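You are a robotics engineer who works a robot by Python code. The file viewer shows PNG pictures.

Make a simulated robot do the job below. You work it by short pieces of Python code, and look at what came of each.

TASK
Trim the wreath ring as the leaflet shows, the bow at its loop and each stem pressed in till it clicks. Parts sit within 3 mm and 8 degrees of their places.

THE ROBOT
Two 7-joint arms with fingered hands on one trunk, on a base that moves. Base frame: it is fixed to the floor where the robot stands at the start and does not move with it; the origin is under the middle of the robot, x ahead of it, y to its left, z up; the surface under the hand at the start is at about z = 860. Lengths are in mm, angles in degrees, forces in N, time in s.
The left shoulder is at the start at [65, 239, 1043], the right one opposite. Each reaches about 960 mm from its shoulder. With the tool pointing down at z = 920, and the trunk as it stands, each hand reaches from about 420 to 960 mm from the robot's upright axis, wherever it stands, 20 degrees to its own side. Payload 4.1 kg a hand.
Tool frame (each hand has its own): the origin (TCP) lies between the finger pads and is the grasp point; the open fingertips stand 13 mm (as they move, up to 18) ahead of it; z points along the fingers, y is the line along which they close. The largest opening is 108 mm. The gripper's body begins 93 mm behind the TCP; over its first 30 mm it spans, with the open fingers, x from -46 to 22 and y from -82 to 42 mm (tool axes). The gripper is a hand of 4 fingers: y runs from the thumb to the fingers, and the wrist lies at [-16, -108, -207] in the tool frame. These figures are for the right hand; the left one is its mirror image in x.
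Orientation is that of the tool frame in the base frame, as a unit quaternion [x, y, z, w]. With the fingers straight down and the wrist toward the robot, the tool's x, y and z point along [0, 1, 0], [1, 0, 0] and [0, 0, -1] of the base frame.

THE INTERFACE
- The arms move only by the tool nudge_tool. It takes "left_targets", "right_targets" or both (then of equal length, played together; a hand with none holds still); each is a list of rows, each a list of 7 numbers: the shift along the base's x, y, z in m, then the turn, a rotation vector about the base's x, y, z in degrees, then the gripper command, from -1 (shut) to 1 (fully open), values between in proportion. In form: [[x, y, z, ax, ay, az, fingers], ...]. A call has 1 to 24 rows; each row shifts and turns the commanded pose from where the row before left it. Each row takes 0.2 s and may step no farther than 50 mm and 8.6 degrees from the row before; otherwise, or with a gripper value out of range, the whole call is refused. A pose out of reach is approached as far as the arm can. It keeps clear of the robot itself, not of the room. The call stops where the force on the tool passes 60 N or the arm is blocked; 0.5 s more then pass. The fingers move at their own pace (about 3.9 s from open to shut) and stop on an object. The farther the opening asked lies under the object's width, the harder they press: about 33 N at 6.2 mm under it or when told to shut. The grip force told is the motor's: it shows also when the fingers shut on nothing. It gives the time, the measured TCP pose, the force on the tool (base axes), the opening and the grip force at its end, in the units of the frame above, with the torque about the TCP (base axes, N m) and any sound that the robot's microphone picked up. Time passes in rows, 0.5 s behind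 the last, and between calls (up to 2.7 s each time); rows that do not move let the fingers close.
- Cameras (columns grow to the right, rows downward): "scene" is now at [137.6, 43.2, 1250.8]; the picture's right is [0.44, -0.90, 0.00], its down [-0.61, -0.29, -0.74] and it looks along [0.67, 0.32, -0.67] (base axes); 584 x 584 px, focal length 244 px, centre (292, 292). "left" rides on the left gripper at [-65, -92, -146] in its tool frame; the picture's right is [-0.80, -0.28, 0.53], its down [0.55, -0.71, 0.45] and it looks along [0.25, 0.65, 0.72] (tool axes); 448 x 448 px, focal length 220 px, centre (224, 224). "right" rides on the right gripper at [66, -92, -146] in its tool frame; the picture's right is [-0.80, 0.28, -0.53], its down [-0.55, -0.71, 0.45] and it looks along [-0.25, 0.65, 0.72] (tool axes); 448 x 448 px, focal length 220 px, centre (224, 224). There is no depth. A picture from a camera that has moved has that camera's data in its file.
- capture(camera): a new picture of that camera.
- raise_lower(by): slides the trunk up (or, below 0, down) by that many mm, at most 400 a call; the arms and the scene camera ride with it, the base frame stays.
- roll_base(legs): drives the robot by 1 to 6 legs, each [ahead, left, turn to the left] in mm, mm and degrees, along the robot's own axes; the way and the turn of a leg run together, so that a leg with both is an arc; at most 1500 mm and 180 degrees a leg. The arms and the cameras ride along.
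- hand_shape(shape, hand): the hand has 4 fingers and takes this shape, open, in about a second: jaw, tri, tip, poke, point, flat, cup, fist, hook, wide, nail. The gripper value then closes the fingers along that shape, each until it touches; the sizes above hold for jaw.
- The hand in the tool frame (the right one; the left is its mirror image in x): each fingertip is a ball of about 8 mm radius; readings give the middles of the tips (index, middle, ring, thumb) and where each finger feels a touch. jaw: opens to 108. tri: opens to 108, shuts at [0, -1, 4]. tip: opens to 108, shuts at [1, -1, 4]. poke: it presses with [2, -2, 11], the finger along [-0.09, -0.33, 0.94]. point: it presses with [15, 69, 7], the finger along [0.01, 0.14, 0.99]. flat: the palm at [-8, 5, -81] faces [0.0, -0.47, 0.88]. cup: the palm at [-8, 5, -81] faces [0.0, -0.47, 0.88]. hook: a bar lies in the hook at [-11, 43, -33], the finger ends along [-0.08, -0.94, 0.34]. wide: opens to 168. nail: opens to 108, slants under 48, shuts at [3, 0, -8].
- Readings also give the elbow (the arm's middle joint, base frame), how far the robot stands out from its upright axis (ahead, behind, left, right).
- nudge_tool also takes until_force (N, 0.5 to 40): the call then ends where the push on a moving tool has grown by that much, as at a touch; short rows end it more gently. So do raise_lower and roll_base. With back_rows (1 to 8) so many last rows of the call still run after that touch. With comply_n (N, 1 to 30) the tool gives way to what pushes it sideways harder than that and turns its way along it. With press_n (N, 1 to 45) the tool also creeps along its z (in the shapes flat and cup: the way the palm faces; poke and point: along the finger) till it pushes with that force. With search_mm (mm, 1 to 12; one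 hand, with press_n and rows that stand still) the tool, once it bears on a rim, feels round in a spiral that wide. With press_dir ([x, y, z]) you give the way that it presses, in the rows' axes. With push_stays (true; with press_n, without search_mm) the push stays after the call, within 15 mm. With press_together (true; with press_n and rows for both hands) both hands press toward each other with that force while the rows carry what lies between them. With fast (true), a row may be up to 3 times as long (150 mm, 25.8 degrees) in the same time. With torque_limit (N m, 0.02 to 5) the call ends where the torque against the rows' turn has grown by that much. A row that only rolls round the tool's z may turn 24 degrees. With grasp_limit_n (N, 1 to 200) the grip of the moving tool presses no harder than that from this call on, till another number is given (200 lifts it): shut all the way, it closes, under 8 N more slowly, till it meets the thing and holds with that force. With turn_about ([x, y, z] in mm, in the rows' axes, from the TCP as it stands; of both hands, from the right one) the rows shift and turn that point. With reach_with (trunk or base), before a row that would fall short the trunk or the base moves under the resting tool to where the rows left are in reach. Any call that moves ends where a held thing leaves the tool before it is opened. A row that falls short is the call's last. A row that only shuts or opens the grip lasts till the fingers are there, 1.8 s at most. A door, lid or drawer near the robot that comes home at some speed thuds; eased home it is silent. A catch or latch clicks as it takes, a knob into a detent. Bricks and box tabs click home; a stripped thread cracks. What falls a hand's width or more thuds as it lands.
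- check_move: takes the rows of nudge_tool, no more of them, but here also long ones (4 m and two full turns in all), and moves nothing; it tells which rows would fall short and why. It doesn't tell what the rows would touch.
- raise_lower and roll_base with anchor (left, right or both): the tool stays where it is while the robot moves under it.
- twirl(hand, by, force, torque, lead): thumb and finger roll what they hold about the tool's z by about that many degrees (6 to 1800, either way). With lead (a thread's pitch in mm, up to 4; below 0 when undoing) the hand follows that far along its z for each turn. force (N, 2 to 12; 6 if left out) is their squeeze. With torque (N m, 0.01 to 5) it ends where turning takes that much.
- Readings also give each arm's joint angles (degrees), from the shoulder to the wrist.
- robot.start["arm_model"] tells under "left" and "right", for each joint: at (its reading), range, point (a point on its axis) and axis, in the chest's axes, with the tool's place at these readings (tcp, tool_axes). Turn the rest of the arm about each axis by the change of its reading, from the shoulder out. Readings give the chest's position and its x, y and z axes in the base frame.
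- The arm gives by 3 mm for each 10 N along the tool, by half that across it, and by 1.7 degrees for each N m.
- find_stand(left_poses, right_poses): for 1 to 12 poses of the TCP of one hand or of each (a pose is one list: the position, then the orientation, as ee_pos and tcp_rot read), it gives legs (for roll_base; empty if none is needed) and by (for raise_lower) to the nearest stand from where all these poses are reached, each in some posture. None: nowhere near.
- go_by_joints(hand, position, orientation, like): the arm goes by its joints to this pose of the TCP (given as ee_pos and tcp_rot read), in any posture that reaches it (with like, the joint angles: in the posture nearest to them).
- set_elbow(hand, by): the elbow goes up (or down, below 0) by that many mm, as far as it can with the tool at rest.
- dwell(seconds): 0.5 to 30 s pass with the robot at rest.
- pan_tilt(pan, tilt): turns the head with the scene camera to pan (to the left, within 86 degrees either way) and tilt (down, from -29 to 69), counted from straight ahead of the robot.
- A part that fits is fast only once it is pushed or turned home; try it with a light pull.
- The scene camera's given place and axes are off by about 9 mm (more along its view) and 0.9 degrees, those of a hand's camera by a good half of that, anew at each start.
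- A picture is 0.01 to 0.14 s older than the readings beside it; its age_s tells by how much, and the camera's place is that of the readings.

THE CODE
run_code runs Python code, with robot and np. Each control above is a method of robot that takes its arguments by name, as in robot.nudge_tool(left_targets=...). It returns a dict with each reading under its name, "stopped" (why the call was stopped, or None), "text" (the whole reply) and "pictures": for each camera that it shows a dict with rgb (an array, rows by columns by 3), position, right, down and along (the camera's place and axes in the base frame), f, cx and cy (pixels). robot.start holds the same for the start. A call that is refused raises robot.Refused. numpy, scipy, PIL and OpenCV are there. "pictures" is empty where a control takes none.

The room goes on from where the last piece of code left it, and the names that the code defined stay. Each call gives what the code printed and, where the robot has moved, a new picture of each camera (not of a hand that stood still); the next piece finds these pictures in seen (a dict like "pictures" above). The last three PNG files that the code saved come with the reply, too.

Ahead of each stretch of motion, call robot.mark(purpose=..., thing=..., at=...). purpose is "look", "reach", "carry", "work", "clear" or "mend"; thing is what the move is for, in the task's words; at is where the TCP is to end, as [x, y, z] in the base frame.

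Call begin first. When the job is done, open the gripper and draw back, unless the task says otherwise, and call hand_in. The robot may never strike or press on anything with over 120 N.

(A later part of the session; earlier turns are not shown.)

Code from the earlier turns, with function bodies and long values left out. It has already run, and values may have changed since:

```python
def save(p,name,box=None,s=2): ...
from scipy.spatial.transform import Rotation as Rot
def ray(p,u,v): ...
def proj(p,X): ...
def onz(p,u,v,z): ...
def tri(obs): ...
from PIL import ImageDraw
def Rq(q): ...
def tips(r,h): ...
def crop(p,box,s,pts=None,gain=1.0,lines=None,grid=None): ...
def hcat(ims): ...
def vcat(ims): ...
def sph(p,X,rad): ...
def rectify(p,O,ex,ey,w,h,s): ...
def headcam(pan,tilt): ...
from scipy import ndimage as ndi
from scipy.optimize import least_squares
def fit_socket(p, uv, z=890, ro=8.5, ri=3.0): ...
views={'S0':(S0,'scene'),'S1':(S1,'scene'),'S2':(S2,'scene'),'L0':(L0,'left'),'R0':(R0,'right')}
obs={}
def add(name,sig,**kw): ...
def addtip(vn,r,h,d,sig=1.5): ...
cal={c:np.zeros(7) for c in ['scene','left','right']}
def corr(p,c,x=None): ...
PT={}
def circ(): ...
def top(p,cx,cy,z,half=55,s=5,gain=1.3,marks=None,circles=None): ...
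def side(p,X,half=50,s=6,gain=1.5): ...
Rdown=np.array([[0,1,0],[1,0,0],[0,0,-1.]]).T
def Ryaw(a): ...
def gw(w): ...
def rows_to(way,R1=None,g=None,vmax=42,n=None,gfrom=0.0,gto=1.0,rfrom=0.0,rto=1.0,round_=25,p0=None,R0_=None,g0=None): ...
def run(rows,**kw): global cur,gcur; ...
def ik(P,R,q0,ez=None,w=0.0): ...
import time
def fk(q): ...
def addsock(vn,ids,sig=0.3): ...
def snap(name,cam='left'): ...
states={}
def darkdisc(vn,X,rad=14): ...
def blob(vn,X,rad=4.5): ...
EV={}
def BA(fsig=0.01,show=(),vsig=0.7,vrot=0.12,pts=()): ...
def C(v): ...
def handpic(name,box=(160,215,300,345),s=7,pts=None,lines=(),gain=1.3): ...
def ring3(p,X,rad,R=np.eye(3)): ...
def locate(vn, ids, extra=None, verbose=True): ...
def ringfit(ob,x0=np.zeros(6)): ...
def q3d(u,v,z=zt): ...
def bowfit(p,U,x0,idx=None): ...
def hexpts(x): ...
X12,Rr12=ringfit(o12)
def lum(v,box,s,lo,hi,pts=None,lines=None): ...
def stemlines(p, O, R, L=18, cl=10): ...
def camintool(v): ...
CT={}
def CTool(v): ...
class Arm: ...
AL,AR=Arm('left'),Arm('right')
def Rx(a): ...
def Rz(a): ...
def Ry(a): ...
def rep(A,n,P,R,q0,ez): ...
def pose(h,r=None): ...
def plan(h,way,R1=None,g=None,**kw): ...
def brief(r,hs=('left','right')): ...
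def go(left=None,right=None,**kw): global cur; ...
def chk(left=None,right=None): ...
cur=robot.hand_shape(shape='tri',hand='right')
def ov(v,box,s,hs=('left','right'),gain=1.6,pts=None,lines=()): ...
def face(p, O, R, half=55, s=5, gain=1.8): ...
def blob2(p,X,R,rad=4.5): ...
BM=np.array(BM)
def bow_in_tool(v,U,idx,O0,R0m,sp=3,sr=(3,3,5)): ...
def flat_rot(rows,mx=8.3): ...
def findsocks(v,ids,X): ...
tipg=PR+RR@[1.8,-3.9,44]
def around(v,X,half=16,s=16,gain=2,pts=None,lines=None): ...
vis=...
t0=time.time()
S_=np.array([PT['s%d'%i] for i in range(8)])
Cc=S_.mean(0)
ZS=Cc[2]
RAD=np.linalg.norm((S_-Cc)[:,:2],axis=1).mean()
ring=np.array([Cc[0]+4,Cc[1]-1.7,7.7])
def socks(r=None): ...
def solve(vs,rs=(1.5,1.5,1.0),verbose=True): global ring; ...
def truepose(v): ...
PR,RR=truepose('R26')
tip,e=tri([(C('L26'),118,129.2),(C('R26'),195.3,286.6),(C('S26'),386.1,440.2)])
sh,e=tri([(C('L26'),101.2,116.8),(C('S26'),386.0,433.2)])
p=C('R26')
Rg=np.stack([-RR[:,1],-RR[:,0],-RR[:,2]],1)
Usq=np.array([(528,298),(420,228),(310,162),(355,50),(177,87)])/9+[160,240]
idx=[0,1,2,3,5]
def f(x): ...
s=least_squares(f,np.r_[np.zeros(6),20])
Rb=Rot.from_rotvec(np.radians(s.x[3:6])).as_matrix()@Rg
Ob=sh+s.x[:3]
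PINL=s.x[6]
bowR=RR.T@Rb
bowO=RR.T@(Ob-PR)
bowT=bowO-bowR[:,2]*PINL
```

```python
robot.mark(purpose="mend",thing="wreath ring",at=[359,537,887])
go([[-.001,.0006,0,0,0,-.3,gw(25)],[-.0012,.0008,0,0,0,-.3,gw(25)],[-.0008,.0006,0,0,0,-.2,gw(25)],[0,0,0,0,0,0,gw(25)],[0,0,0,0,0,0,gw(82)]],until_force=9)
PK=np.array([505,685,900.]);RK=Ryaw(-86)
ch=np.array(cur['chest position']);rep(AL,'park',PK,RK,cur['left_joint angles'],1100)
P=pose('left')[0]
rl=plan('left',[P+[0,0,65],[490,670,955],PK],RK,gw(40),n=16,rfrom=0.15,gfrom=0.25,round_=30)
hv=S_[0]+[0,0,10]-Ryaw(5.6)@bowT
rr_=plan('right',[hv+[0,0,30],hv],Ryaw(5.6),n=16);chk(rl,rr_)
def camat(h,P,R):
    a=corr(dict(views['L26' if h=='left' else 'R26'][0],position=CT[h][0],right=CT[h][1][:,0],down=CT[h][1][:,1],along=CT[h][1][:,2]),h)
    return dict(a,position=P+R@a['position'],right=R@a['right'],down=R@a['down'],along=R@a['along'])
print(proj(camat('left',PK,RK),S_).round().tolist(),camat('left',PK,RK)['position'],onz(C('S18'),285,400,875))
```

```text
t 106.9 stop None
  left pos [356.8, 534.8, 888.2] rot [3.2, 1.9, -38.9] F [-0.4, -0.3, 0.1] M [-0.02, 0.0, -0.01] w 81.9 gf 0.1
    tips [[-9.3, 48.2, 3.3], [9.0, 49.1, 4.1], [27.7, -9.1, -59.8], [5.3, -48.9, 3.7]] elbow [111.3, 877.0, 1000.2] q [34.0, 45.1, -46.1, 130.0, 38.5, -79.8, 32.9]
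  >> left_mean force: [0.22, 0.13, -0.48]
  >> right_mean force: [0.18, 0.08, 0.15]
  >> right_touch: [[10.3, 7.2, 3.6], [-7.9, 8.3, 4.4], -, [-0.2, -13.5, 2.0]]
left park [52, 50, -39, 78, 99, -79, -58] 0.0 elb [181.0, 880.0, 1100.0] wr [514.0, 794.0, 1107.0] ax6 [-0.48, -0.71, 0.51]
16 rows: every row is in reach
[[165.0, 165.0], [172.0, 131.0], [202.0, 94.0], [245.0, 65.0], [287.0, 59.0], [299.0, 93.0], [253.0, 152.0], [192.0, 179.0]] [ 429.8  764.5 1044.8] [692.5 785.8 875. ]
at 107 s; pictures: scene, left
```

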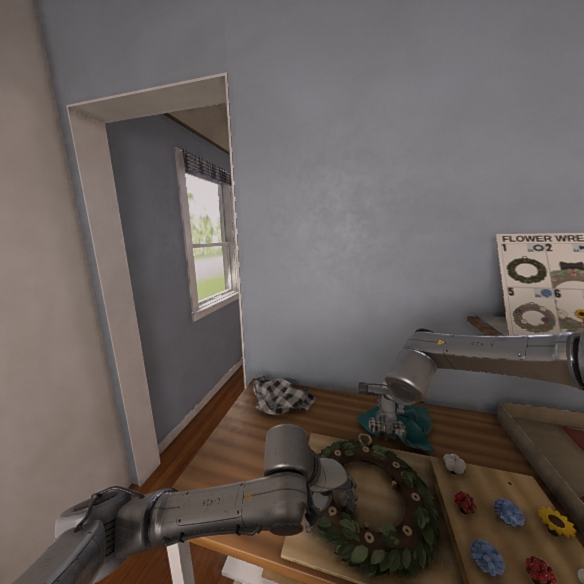

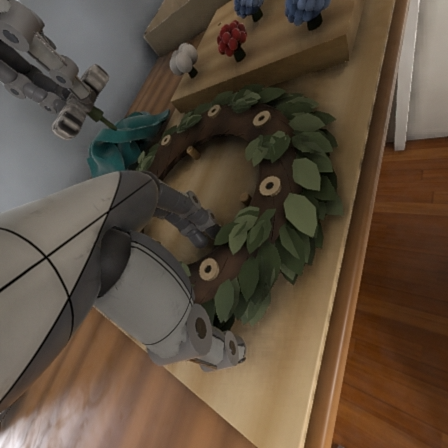

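```python
NV=[27]
def look(L=None,R=None,S=None,**kw):
    NV[0]+=1;n=NV[0];vs={}
    for c,cam,ids in (('L','left',L),('R','right',R),('S','scene',S)):
        snap(c+str(n),cam)
        if ids: vs[c+str(n)]=ids
    if vs: solve(vs,**kw)
    return 'L%d'%n,'R%d'%n,'S%d'%n
ring=ring+[-3.5,0.5,-0.6]
vL,vR,vS=look([1,2,3,4,5],[0,1,2,7],[0,1,2,3,4,5,7],rs=(3,3,2))
PK=np.array([530,680,900.]);RK=Ryaw(-80)
print(proj(camat('left',PK,RK),S_).round().tolist())
P=pose('left')[0]
rl=plan('left',[P+[0,0,65],[510,665,955],PK],RK,gw(40),n=16,rfrom=0.15,gfrom=0.25,round_=30)
RI=Rz(ring[2]+180)@bowR.T;print(np.degrees(Rot.from_matrix(RI@Rdown.T).as_rotvec()))
hv=socks()[0]+[0,0,7]-RI@bowT
PR,RR=truepose(vR)
rr_=plan('right',[hv+[0,0,30],hv],RI,n=16,p0=PR,R0_=RR);chk(rl,rr_)
robot.mark(purpose="carry",thing="bow",at=(hv-[0,0,27]).round().tolist())
go(rl,rr_)
vL,vR,vS=look()
hcat([around(vL,socks()[0]+[0,0,12],20,14,pts=socks()),around(vR,socks()[0]+[0,0,10],20,14,pts=socks()),around(vS,socks()[0]+[0,0,10],14,18,pts=socks())]).save('a.png')
```

```text
L28 E [-0.0, -0.7, 0.7, -0.0, -0.0, 0.0] maxres px 0.09
  R28 E [-0.9, -0.2, -0.7, -0.0, -0.0, 0.1] maxres px 0.05
  S28 E [0.4, -0.0, -0.0, -0.0, 0.0, 0.0] maxres px 0.21
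 ring [445.08, 467.26, 7.3]
[[190.0, 148.0], [198.0, 111.0], [233.0, 73.0], [284.0, 42.0], [335.0, 35.0], [348.0, 74.0], [290.0, 138.0], [219.0, 165.0]]
[ 1.  -0.9  6.1]
16 rows: every row is in reach
t 110.6 stop None
  left pos [532.8, 681.2, 898.8] rot [0.0, -0.2, -80.0] F [-0.6, 0.2, -0.1] M [0.02, 0.0, 0.0] w 39.3 gf 0.0
    tips [[-8.6, 27.2, 4.5], [9.6, 27.2, 4.4], [27.7, -9.1, -59.8], [2.1, -27.5, 2.6]] elbow [184.6, 866.2, 1087.6] q [52.2, 46.7, -35.3, 75.5, 93.3, -78.4, -53.2]
  right pos [551.1, 480.3, 954.0] rot [0.8, -0.8, 6.1] F [0.7, -0.1, -0.4] M [-0.01, -0.03, 0.01] w 18.5 gf 14.0
    tips [[10.5, 13.6, 4.3], [-9.4, 12.4, 3.6], [-27.4, -4.7, -70.7], [-1.4, -21.1, 2.8]] elbow [281.3, 189.2, 1301.7] q [101.3, 22.5, -103.2, 64.6, -102.4, 48.6, -110.9]
  >> right_touch: [[9.2, 8.6, 4.2], [-8.8, 7.5, 4.5], -, [-0.2, -14.0, 3.0]]
at 111 s; pictures: scene, right, left, a.png
```

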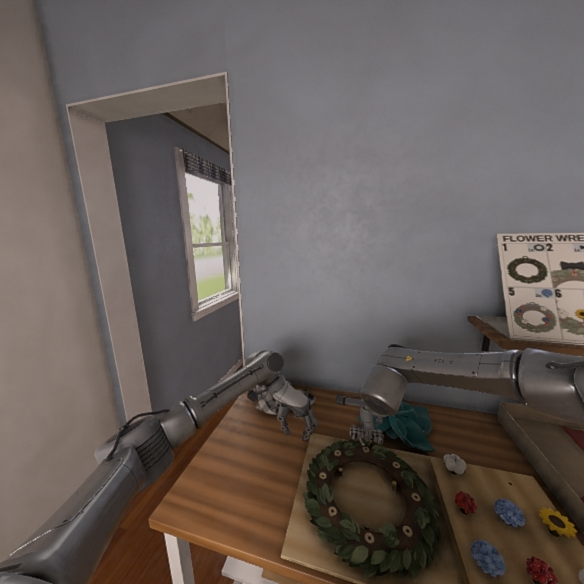

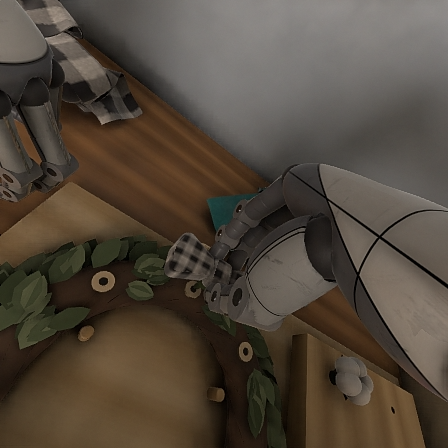

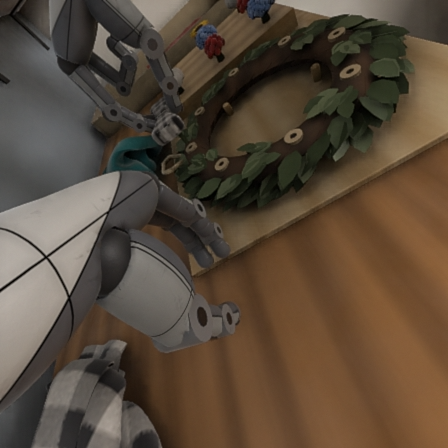

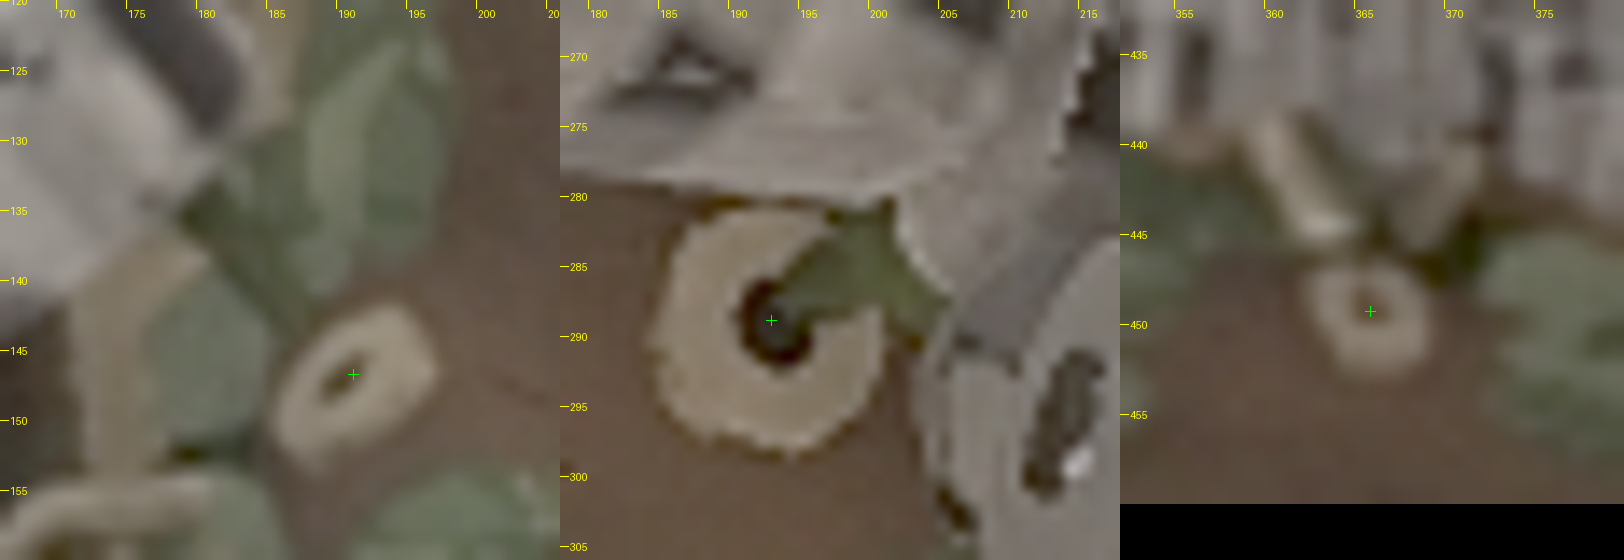

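```python
from scipy.special import erf
def fit_socket(p,uv,z=890,ro=8.8,ri=3.1,wall=2.5):
    # bushing with a short side wall; blur is modelled in the picture
    X0=onz(p,*uv,z);g=np.asarray(p['rgb']).astype(float)@[.3,.59,.11]
    t=np.linspace(0,2*np.pi,20);cir=np.stack([np.cos(t),np.sin(t),0*t],1);c=np.r_[proj(p,X0+11*cir),proj(p,X0+11*cir-[0,0,wall])]
    u0,v0=np.maximum(np.floor(c.min(0)).astype(int)-2,0);u1,v1=np.minimum(np.ceil(c.max(0)).astype(int)+2,g.shape[0]);ss=4
    U,V=np.meshgrid(u0+(np.arange((u1-u0)*ss)+.5)/ss,v0+(np.arange((v1-v0)*ss)+.5)/ss)
    D=p['along']+((U-p['cx'])/p['f'])[...,None]*p['right']+((V-p['cy'])/p['f'])[...,None]*p['down']
    W=p['position'][:2]+D[...,:2]*((z-p['position'][2])/D[...,2])[...,None];d0=X0-p['position'];w=d0[:2]/d0[2]*wall
    def dist(c):
        E=W-c;tt=np.clip(E@w/(w@w),0,1);return np.linalg.norm(E,axis=-1),np.linalg.norm(E-tt[...,None]*w,axis=-1)
    dn=lambda A:A.reshape(v1-v0,ss,u1-u0,ss).mean((1,3))
    m=ndi.binary_dilation(dn(dist(X0[:2])[1])<10.3);I=g[v0:v1,u0:u1][m]
    def f(x):
        r1,r2=dist(x[:2]);sg=lambda a:0.5*(1+erf(a/0.5))
        B=np.stack([np.ones(m.sum())]+[dn(ndi.gaussian_filter(a,0.45*ss))[m] for a in (sg(x[2]-r1),sg(x[2]-r2),sg(ri-r1))],1)
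        return B@np.linalg.lstsq(B,I,rcond=None)[0]-I
    s=least_squares(f,[*X0[:2],ro],loss='soft_l1',f_scale=6,diff_step=None,x_scale=1.0)
    return proj(p,[*s.x[:2],z]),np.array([s.x[2],np.sqrt((s.fun**2).mean())])
solve({vL:[0,2,3,4,5,6,7],vR:[1,7],vS:[1,2,3,4,5,6,7]})
def report(vL,vR,vS,i,tipT,RT=None,half=22,s=11):
    PR,RR=truepose(vR);T=PR+RR@tipT;X=socks()[i];print('hand',PR,'tip - hole',(T-X).round(2).tolist())
    z=np.array([0,0,1.]) if RT is None else (RR@RT)[:,2]
    ims=[]
    for v in (vL,vR,vS):
        p=C(v);im=side(p,X+[0,0,10],half,s,gain=2);d=X-p['position'];d[2]=0;d/=np.linalg.norm(d);e=np.array([d[1],-d[0],0]);dr=ImageDraw.Draw(im)
        def mp(Y):
            o=p['position'];Yp=o+(Y-o)*((X-o)@d)/((Y-o)@d);return ((half+(Yp-X)@e)*s,(half+10-(Yp-X)[2])*s)
        dr.line([mp(T+z*20-7*e),mp(T+z*20-2.6*e),mp(T-2.6*e),mp(T+2.6*e),mp(T+z*20+2.6*e),mp(T+z*20+7*e)],fill=(255,0,255));ims.append(im)
    return T-X,hcat(ims)
d,im=report(vL,vR,vS,0,bowT,bowR);im.save('a.png')
```

```text
L29 E [0.5, -0.5, 0.7, -0.0, -0.0, 0.0] maxres px 0.11
  R29 E [-0.2, -0.6, -0.3, 0.0, -0.0, 0.0] maxres px 0.01
  S29 E [-0.0, 0.2, 0.2, -0.0, 0.0, -0.0] maxres px 0.07
 ring [445.36, 467.47, 7.25]
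hand [550.  482.  956.2] tip - hole [-0.6, 0.96, 7.55]
at 111 s; pictures: a.png
```

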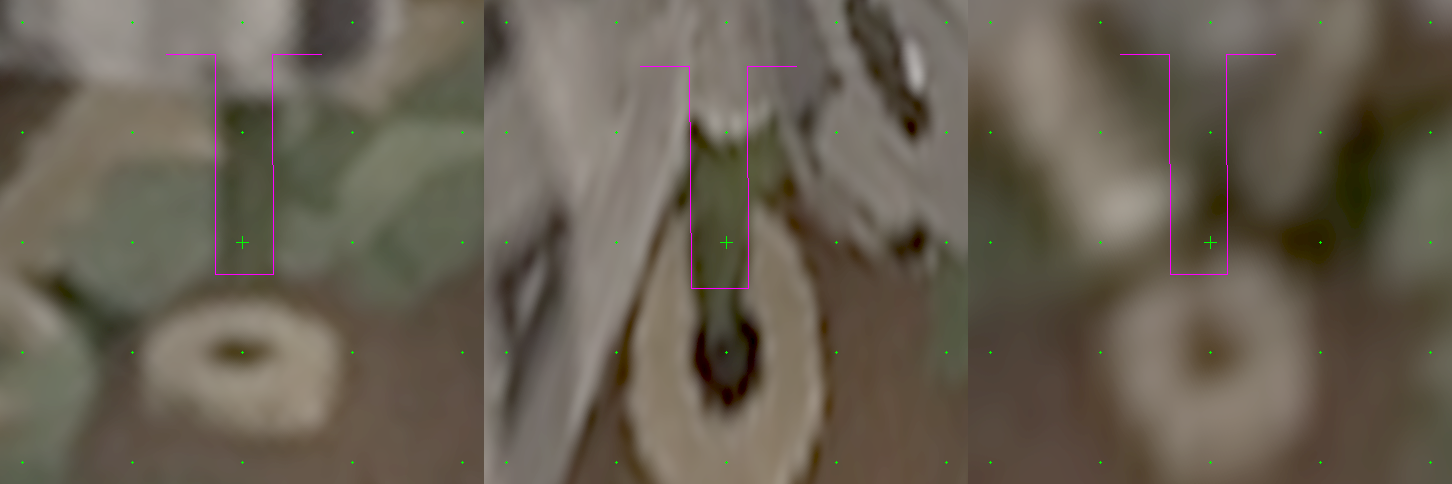

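```python
robot.mark(purpose="work",thing="bow",at=[551,481,928])
go(right=[[.0005,-.0005,-.002,0,0,0,-1],[.0003,-.0004,-.002,0,0,0,-1],[0,0,-.0015,0,0,0,-1],[0,0,-.001,0,0,0,-1]],until_force=4,grasp_limit_n=30)
vL,vR,vS=look([2,3,4,5,6,7],[1,7],[1,2,3,4,5,6,7],rs=(.3,.3,.2))
d,im=report(vL,vR,vS,0,bowT,bowR);im.save('a.png')
```

```text
t 111.9 stop None
  right pos [552.0, 478.6, 949.7] rot [0.7, -0.7, 6.1] F [-0.4, 0.2, -0.2] M [-0.01, -0.02, 0.03] w 13.3 gf 30.4
    tips [[9.2, 11.0, 4.4], [-5.4, 13.2, 3.8], [-27.4, -4.7, -70.7], [-1.4, -18.5, 3.5]] elbow [281.3, 193.0, 1302.8] q [100.8, 22.4, -103.5, 64.7, -102.9, 48.2, -110.5]
  >> right_touch: [[8.7, 7.4, 4.4], [-4.4, 8.2, 3.5], -, [0.0, -13.9, 2.5]]
  L30 E [0.5, -0.5, 0.9, -0.0, 0.0, 0.0] maxres px 0.05
  R30 E [-1.3, -0.6, -1.3, 0.0, -0.1, 0.0] maxres px 0.03
  S30 E [0.1, 0.1, 0.3, -0.0, 0.0, 0.0] maxres px 0.08
 ring [445.41, 467.42, 7.23]
hand [549.9 480.  950. ] tip - hole [-0.68, -0.88, 1.42]
at 112 s; pictures: scene, right, a.png
```

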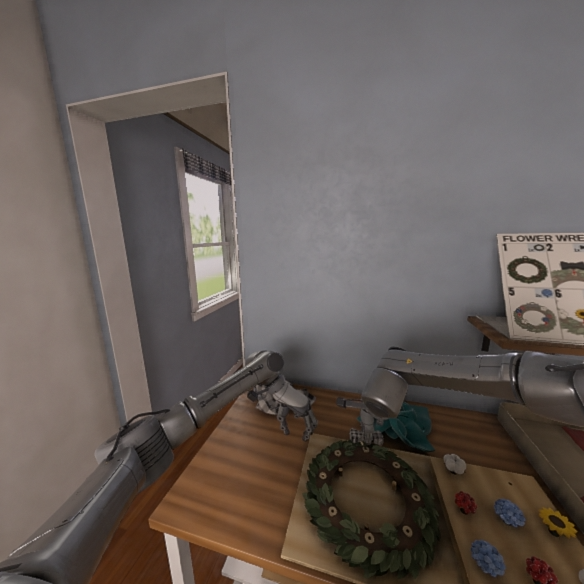

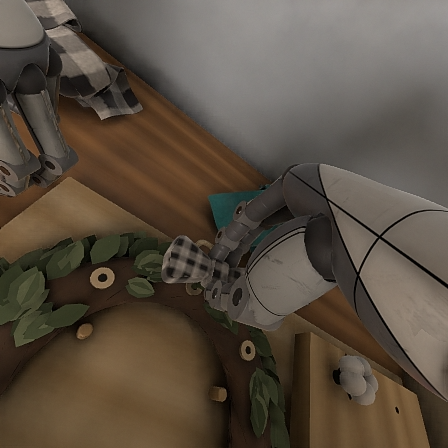

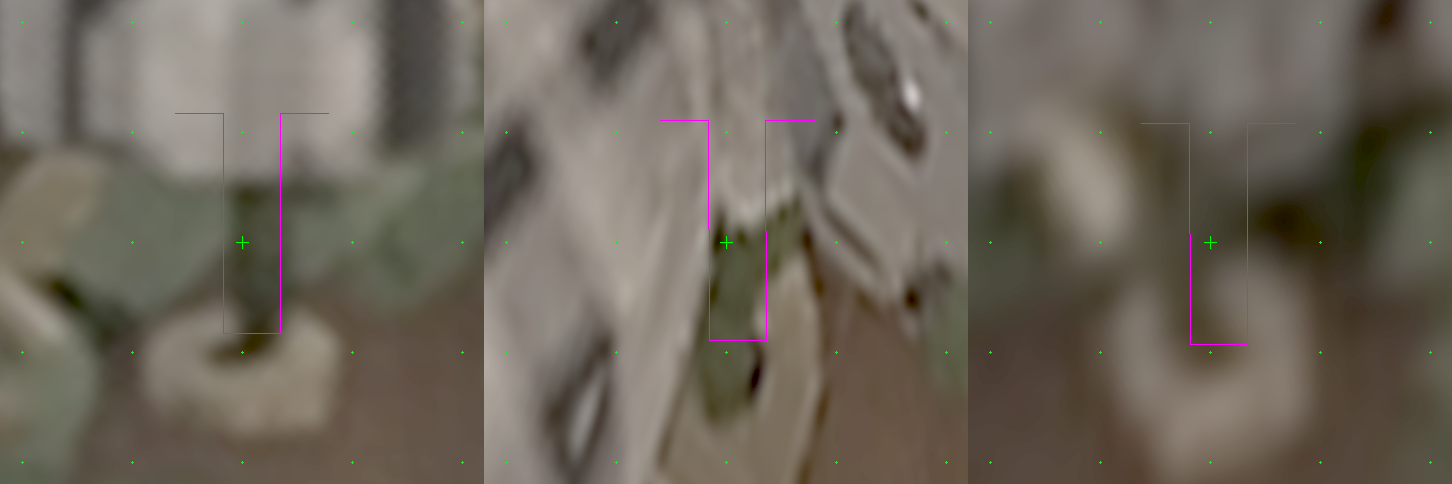

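```python
X=socks()[0]
hcat([around(vL,X+[0,0,6],14,18),around(vR,X+[0,0,6],14,18),around(vS,X+[0,0,6],10,25)]).save('a.png')
hcat([ov('R29',(150,220,250,320),8,hs=(),gain=2),ov(vR,(150,220,250,320),8,hs=(),gain=2)]).save('b.png')
side(C(vL),X+[0,0,45],70,7,gain=2).save('c.png')
```

```text
at 112 s; pictures: a.png, b.png, c.png
```

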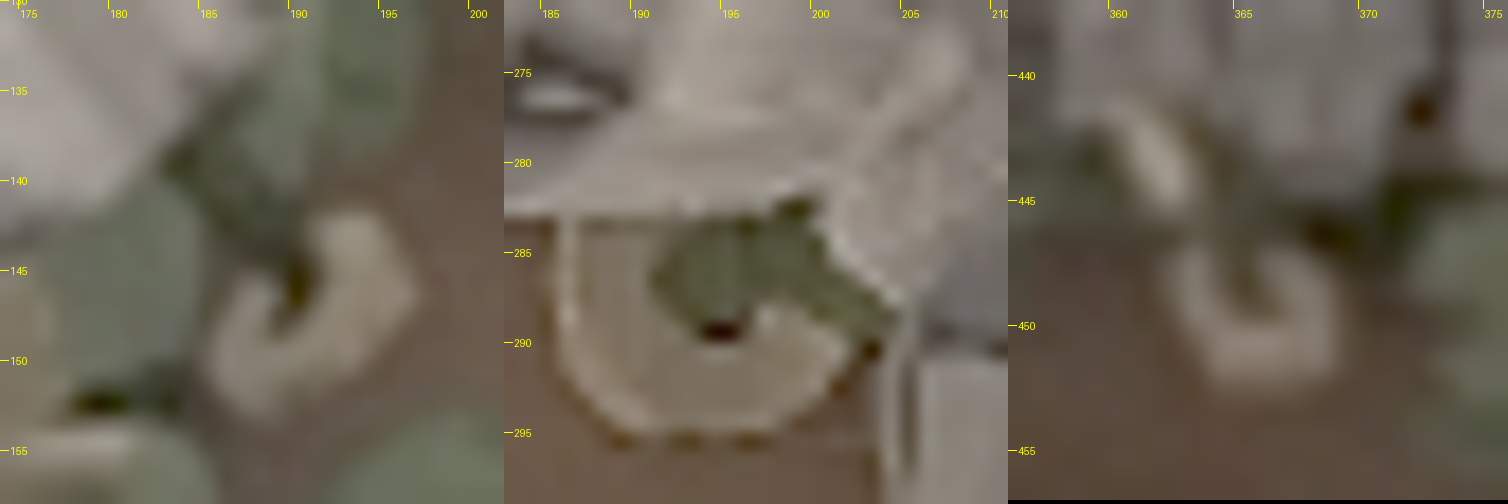

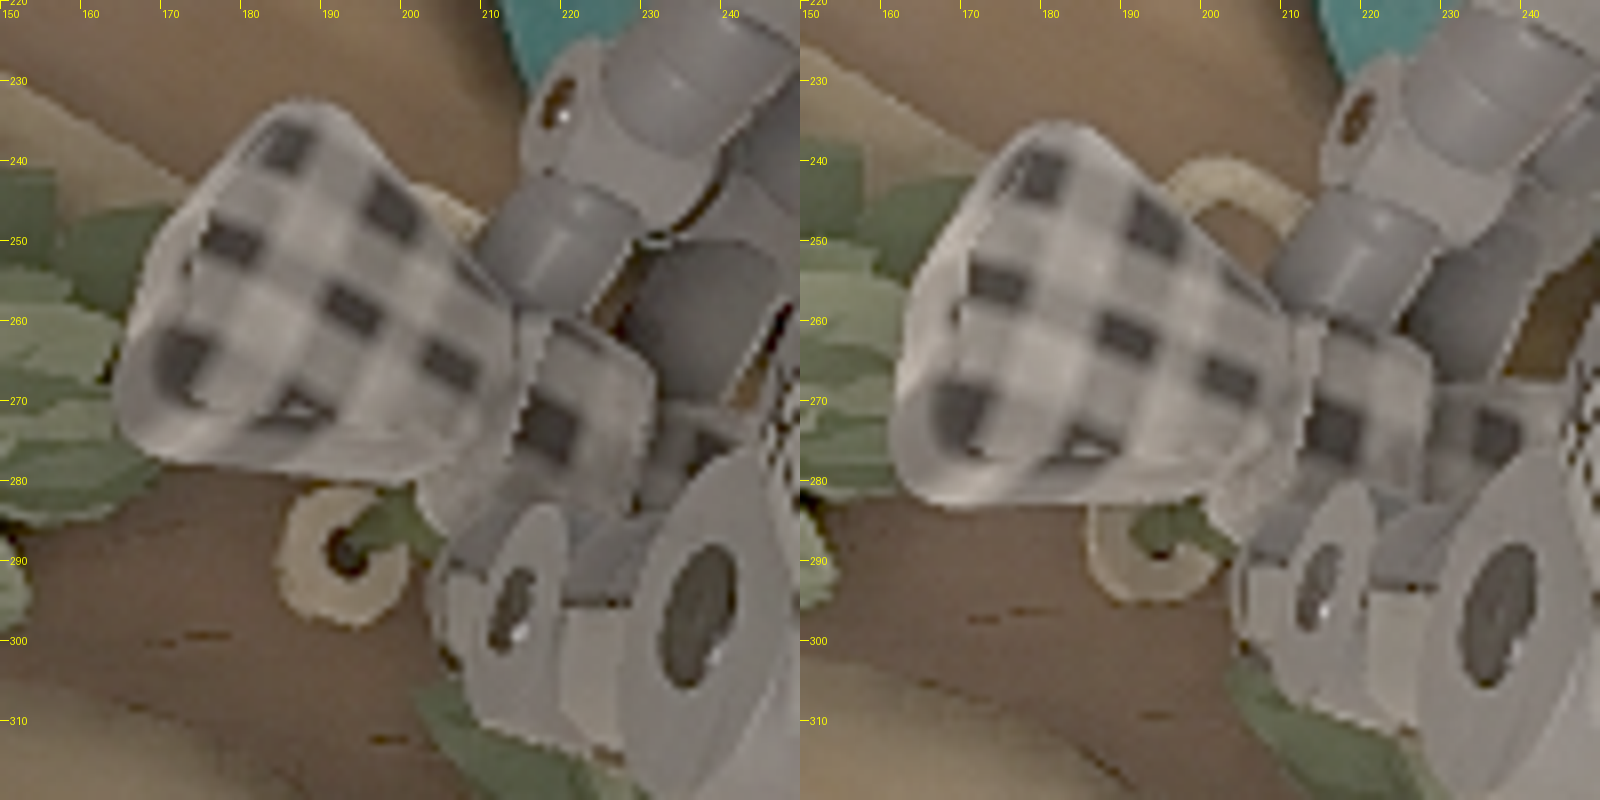

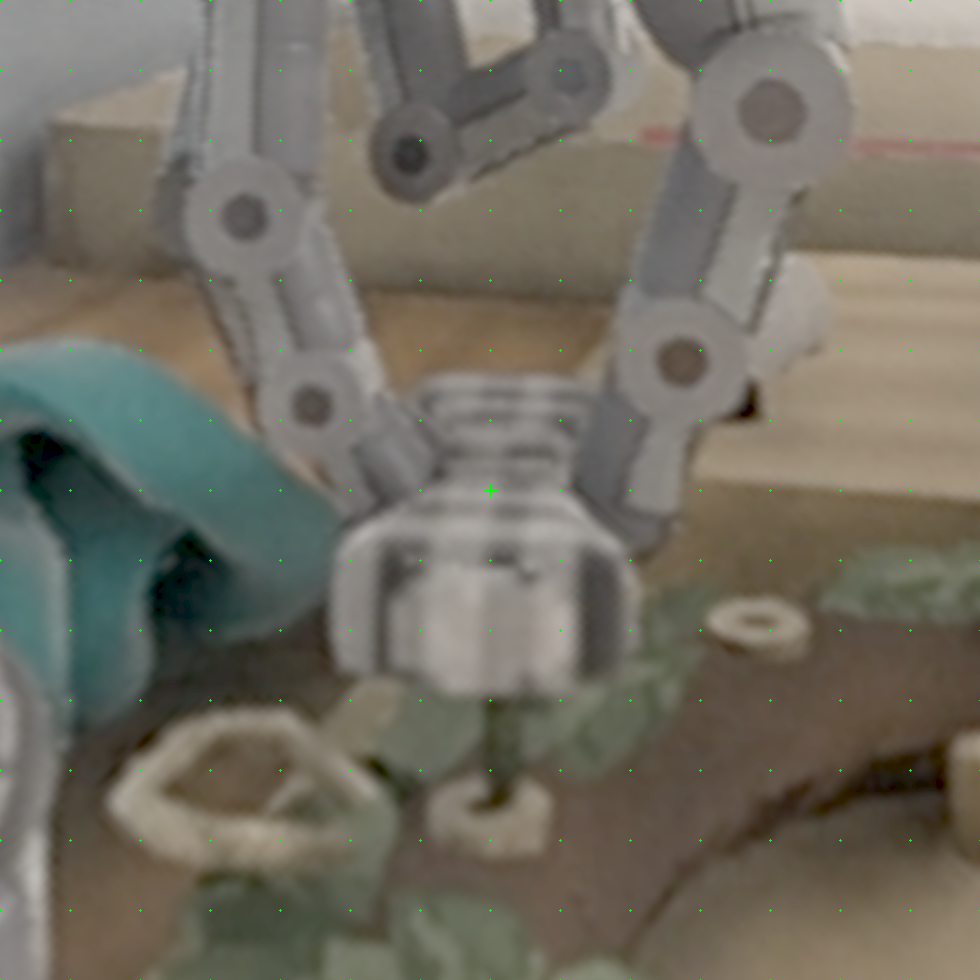

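```python
def bowpose(vL,vR,vS,Usq,tR,tL,tS,idx=[0,1,2,3,5]):
    PR,RR=truepose(vR);p=C(vR);O0=PR+RR@bowO;R0m=Rz(ring[2]+180)
    def f(x):
        R=Rot.from_rotvec(np.radians(x[3:6])).as_matrix()@R0m;O=O0+x[:3];T=O-R[:,2]*PINL
        e=[((proj(p,O+BM[idx]@R.T)-Usq)/0.5).ravel(),x[:3]/3,x[3:]/8]
        for v,t in((vR,tR),(vL,tL),(vS,tS)):
            if t is not None: e.append((proj(C(v),T)-t)/.4)
        return np.concatenate(e)
    s=least_squares(f,np.zeros(6));R=Rot.from_rotvec(np.radians(s.x[3:6])).as_matrix()@R0m;O=O0+s.x[:3];T=O-R[:,2]*PINL
    print('rot err',s.x[3:],'tip-hole',T-socks()[0],'shoulder-hole',O-socks()[0],'res',np.abs(s.fun).max().round(1));return O,R,T
O,R,T=bowpose(vL,vR,vS,np.array([(533,432),(428,380),(326,337),(353,226),(197,282)])/8+[150,220],(193.8,286.3),(190.3,144.8),(365.2,447.8))
PR,RR=truepose(vR);bowR=RR.T@R;bowO=RR.T@(O-PR);bowT=RR.T@(T-PR);print(bowO,bowT)
yaw=np.degrees(Rot.from_matrix(Rz(ring[2]+180)@R.T).as_rotvec())[2]
d=socks()[0]-(PR+Rz(yaw)@RR@bowT);d[2]=0;print(d,yaw)
go(right=[[*(d/3000),0,0,yaw/3,-1]]*3,until_force=4)
vL,vR,vS=look([2,3,4,5,6,7],[1,7],[1,2,3,4,5,6,7],rs=(.3,.3,.2))
d,im=report(vL,vR,vS,0,bowT,bowR);im.save('a.png')
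```

```text
rot err [-0.1 -1.2  7.8] tip-hole [-2.2  1.8  3.6] shoulder-hole [-2.6  1.8 24.2] res 1.8
[ 2.4 -3.3 25.9] [ 2.1 -3.2 46.5]
[ 1.8 -2.1  0. ] -7.753900278314146
t 113.1 stop None
  right pos [552.7, 476.6, 948.9] rot [1.1, -0.6, -1.6] F [0.3, 0.7, 0.0] M [0.02, 0.04, 0.01] w 14.0 gf 27.1
    tips [[10.5, 11.6, 4.0], [-10.1, 12.7, 4.2], [-27.4, -4.7, -70.7], [-0.8, -19.7, 2.2]] elbow [279.2, 199.0, 1300.7] q [101.6, 20.8, -104.1, 63.2, -103.0, 52.4, -103.4]
  >> right_touch: [[10.0, 8.2, 4.3], [-10.0, 8.0, 3.4], -, [-1.2, -13.5, 3.0]]
  L31 E [0.6, -0.6, 0.8, -0.0, -0.0, 0.0] maxres px 0.07
  R31 E [-0.4, -0.8, -1.4, -0.0, -0.0, 0.0] maxres px 0.03
  S31 E [0.1, 0.2, 0.5, -0.0, 0.0, 0.0] maxres px 0.1
 ring [445.43, 467.41, 7.25]
hand [552.1 477.4 950.3] tip - hole [0.01, -0.13, 3.85]
at 113 s; pictures: scene, right, a.png
```

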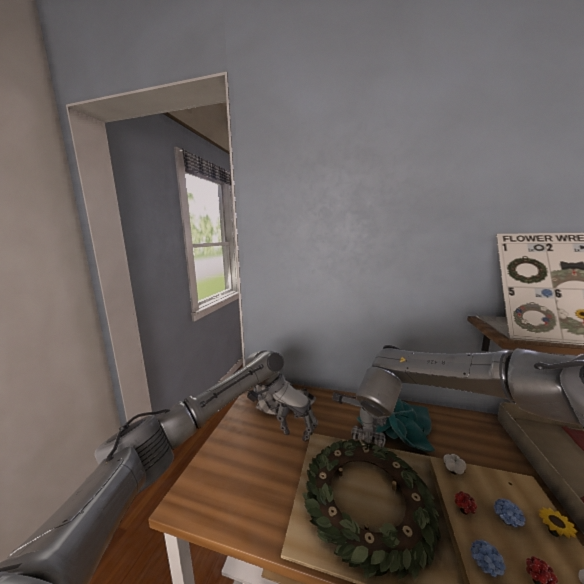

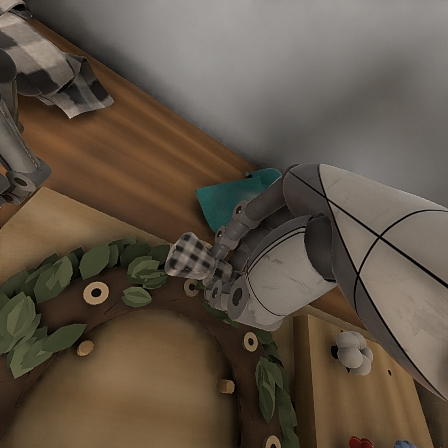

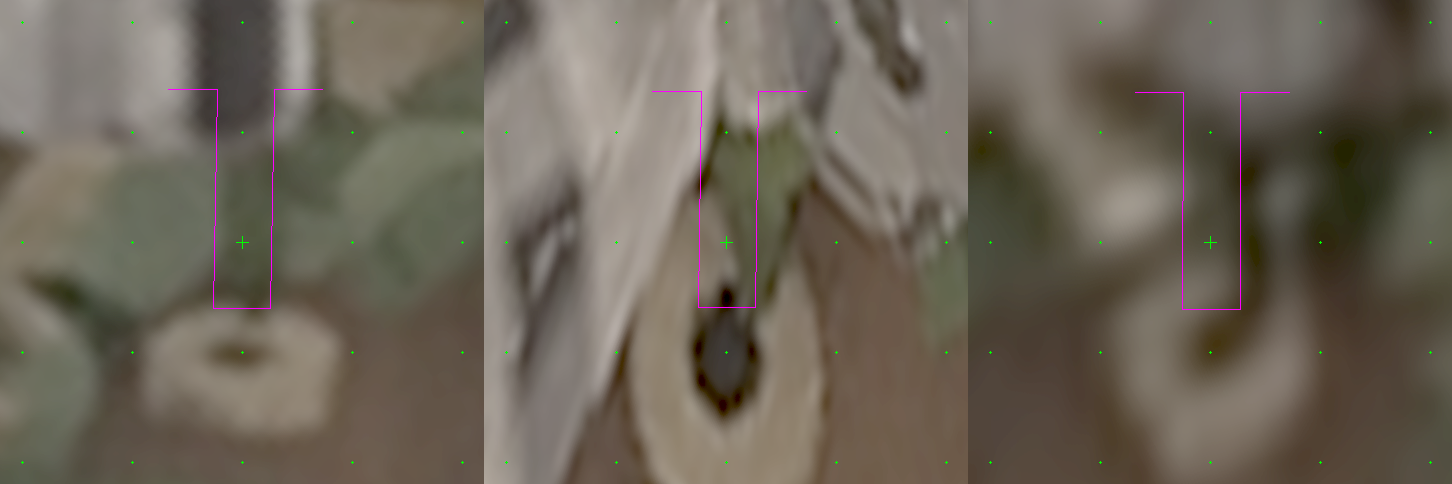

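```python
v0=vR;vL,vR,vS=look();v1=vR
go(right=[[0,0,0,0,0,0,-1]]*2,grasp_limit_n=16)
vL,vR,vS=look();v2=vR
cur=robot.dwell(seconds=1);brief(cur,['right'])
vL,vR,vS=look([2,3,4,5,6,7],[1,7],[1,2,3,4,5,6,7],rs=(.3,.3,.2))
hcat([ov(v,(155,225,245,315),5,hs=(),gain=2) for v in (v0,v1,v2,vR)]).save('b.png')
X=socks()[0]
hcat([around(vL,X+[0,0,6],14,18),around(vR,X+[0,0,6],14,18),around(vS,X+[0,0,6],10,25)]).save('a.png')
```

```text
t 114.2 stop None
  right pos [552.7, 476.8, 948.9] rot [1.1, -0.6, -1.5] F [0.1, -0.3, -0.2] M [0.01, 0.01, 0.0] w 16.2 gf 16.2
    tips [[10.8, 13.3, 4.2], [-9.4, 13.7, 3.9], [-27.4, -4.7, -70.7], [-1.4, -20.7, 2.5]] elbow [279.2, 199.0, 1300.7] q [101.6, 20.8, -104.1, 63.2, -103.0, 52.4, -103.4]
  >> left_mean force: [-0.23, -0.15, 0.09]
  >> right_mean force: [0.04, 0.05, -0.17]
  >> right_touch: [[10.2, 7.2, 4.3], [-9.0, 7.7, 4.9], -, [0.3, -13.6, 3.4]]
t 115.2 stop None
  right pos [552.7, 476.8, 948.9] rot [1.1, -0.6, -1.5] F [0.5, 0.5, -0.2] M [0.01, 0.0, 0.02] w 17.0 gf 16.0
    tips [[10.8, 13.3, 4.2], [-9.4, 13.7, 3.9], [-27.4, -4.7, -70.7], [-0.5, -19.9, 1.9]] elbow [279.2, 199.0, 1300.7] q [101.6, 20.8, -104.1, 63.2, -103.0, 52.4, -103.4]
  >> left_mean force: [0.12, 0.03, -0.04]
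  >> right_mean force: [0.06, 0.21, -0.19]
  >> right_touch: [[10.4, 7.1, 4.4], [-7.6, 8.4, 3.8], -, [-0.3, -14.4, 3.5]]
  L34 E [0.6, -0.5, 0.8, -0.0, -0.0, 0.0] maxres px 0.09
  R34 E [-0.3, -0.9, -1.3, 0.0, -0.0, 0.0] maxres px 0.02
  S34 E [0.1, 0.1, 0.2, 0.0, 0.0, -0.0] maxres px 0.08
 ring [445.46, 467.4, 7.24]
at 115 s; pictures: scene, right, b.png, a.png
```

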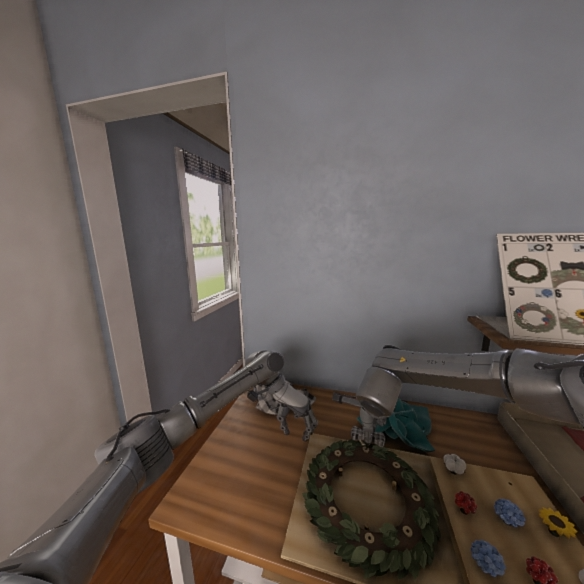

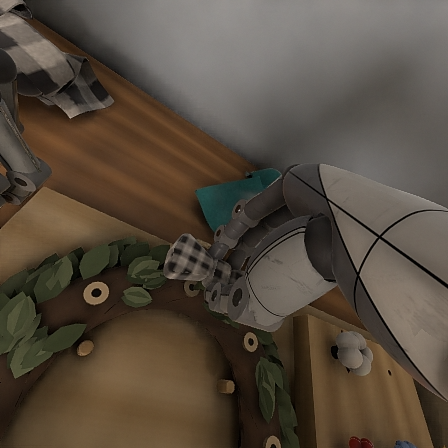

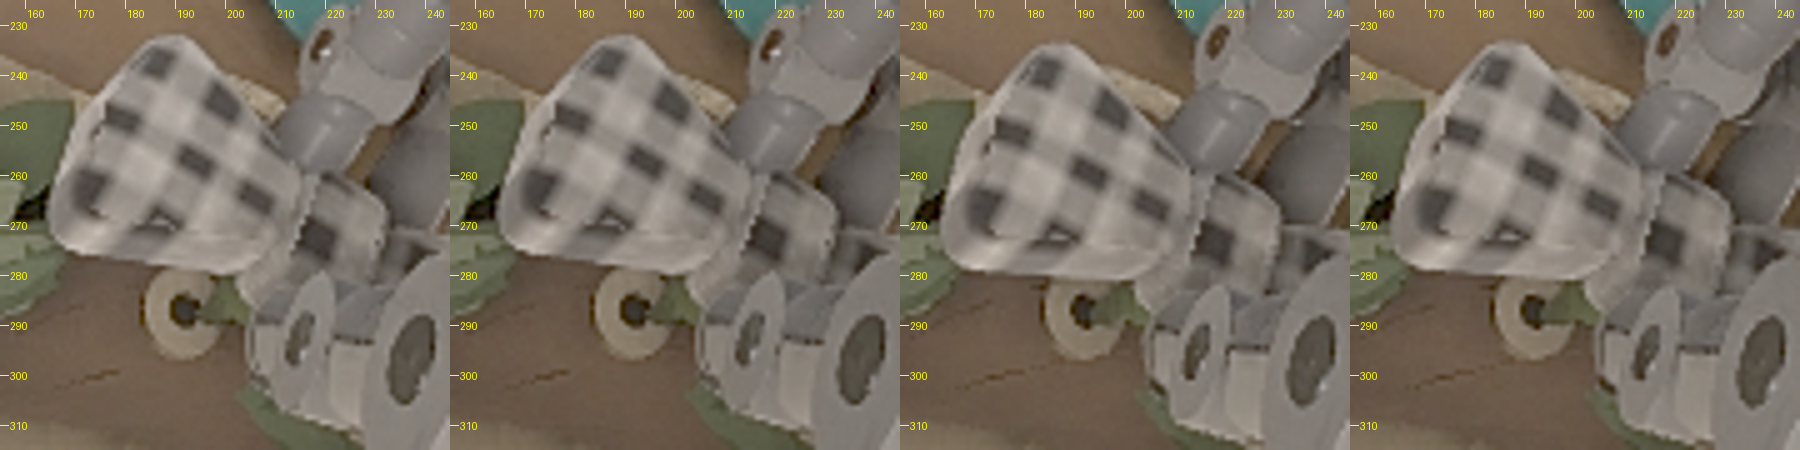

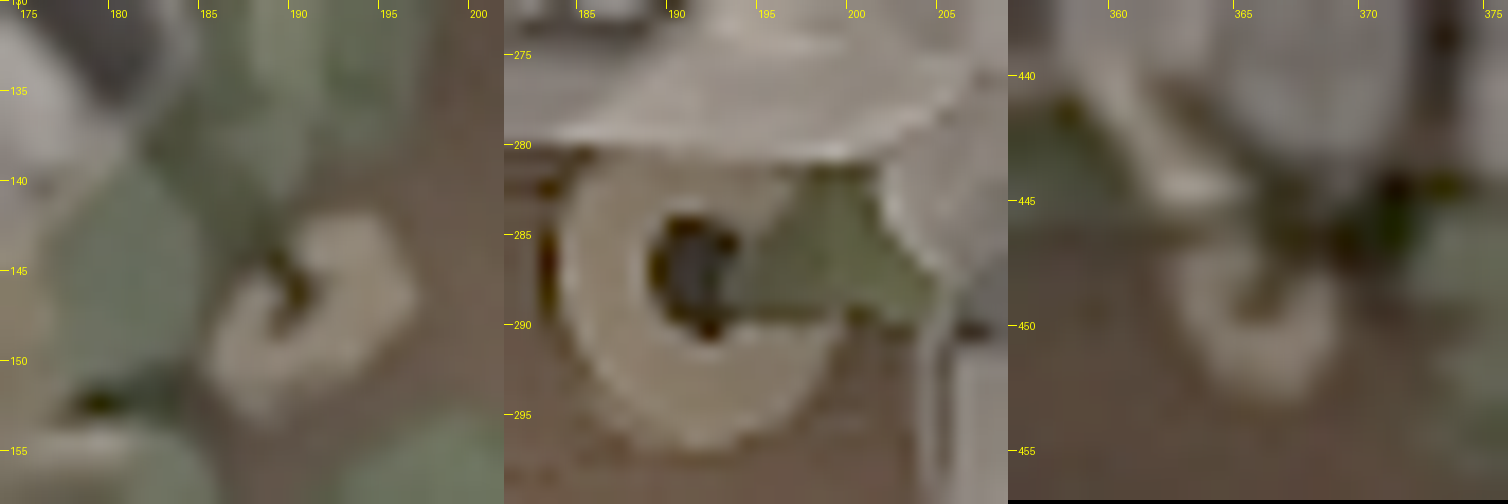

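```python
Usq=np.array([(316,243),(252,204),(189,170),(211,110),(113,129)])/5+[155,225]
O,R,T=bowpose(vL,vR,vS,Usq,(195.2,287.2),(189.6,144.5),(366.7,447.7))
PR,RR=truepose(vR);bowR=RR.T@R;bowO=RR.T@(O-PR);bowT=RR.T@(T-PR);print(bowO,bowT)
yaw=np.degrees(Rot.from_matrix(Rz(ring[2]+180)@R.T).as_rotvec())[2]
d=socks()[0]-(PR+Rz(yaw)@RR@bowT);d[2]=0;print(d,yaw)
go(right=[[*(d/3000),0,0,yaw/3,-1]]*3,until_force=4)
vL,vR,vS=look([2,3,4,5,6,7],[1,7],[1,2,3,4,5,6,7],rs=(.3,.3,.2))
d,im=report(vL,vR,vS,0,bowT,bowR)
vcat([im,hcat([around(vL,X+[0,0,6],14,17),around(vR,X+[0,0,6],14,17),around(vS,X+[0,0,6],10,24)])]).save('a.png')
```

```text
rot err [-0.1  0.3 -5.3] tip-hole [-0.  -1.8  3.2] shoulder-hole [ 0.1 -1.7 23.8] res 1.9
[ 0.8 -2.9 26.6] [ 0.3 -3.2 47.2]
[0.1 2.  0. ] 5.3153654825025365
t 116.3 stop None
  right pos [555.5, 479.7, 948.4] rot [1.0, -0.6, 3.6] F [-0.1, 0.3, -0.4] M [-0.01, 0.0, 0.03] w 17.0 gf 15.4
    tips [[10.8, 13.3, 4.2], [-9.4, 13.7, 3.9], [-27.4, -4.7, -70.7], [-0.5, -19.9, 1.9]] elbow [278.7, 195.1, 1299.1] q [100.8, 21.6, -103.5, 63.4, -102.9, 49.4, -108.7]
  >> right_touch: [[9.7, 6.9, 4.0], [-8.4, 8.3, 3.8], -, [-1.3, -14.1, 2.6]]
  L35 E [0.4, -0.4, 1.0, -0.0, 0.0, 0.0] maxres px 0.07
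  R35 E [0.0, 0.1, -2.0, -0.0, -0.0, -0.1] maxres px 0.04
  S35 E [0.1, 0.2, 0.5, -0.0, 0.0, -0.0] maxres px 0.09
 ring [445.52, 467.44, 7.23]
hand [553.3 480.4 948.9] tip - hole [1.14, 0.66, 1.7]
at 116 s; pictures: scene, right, a.png
```

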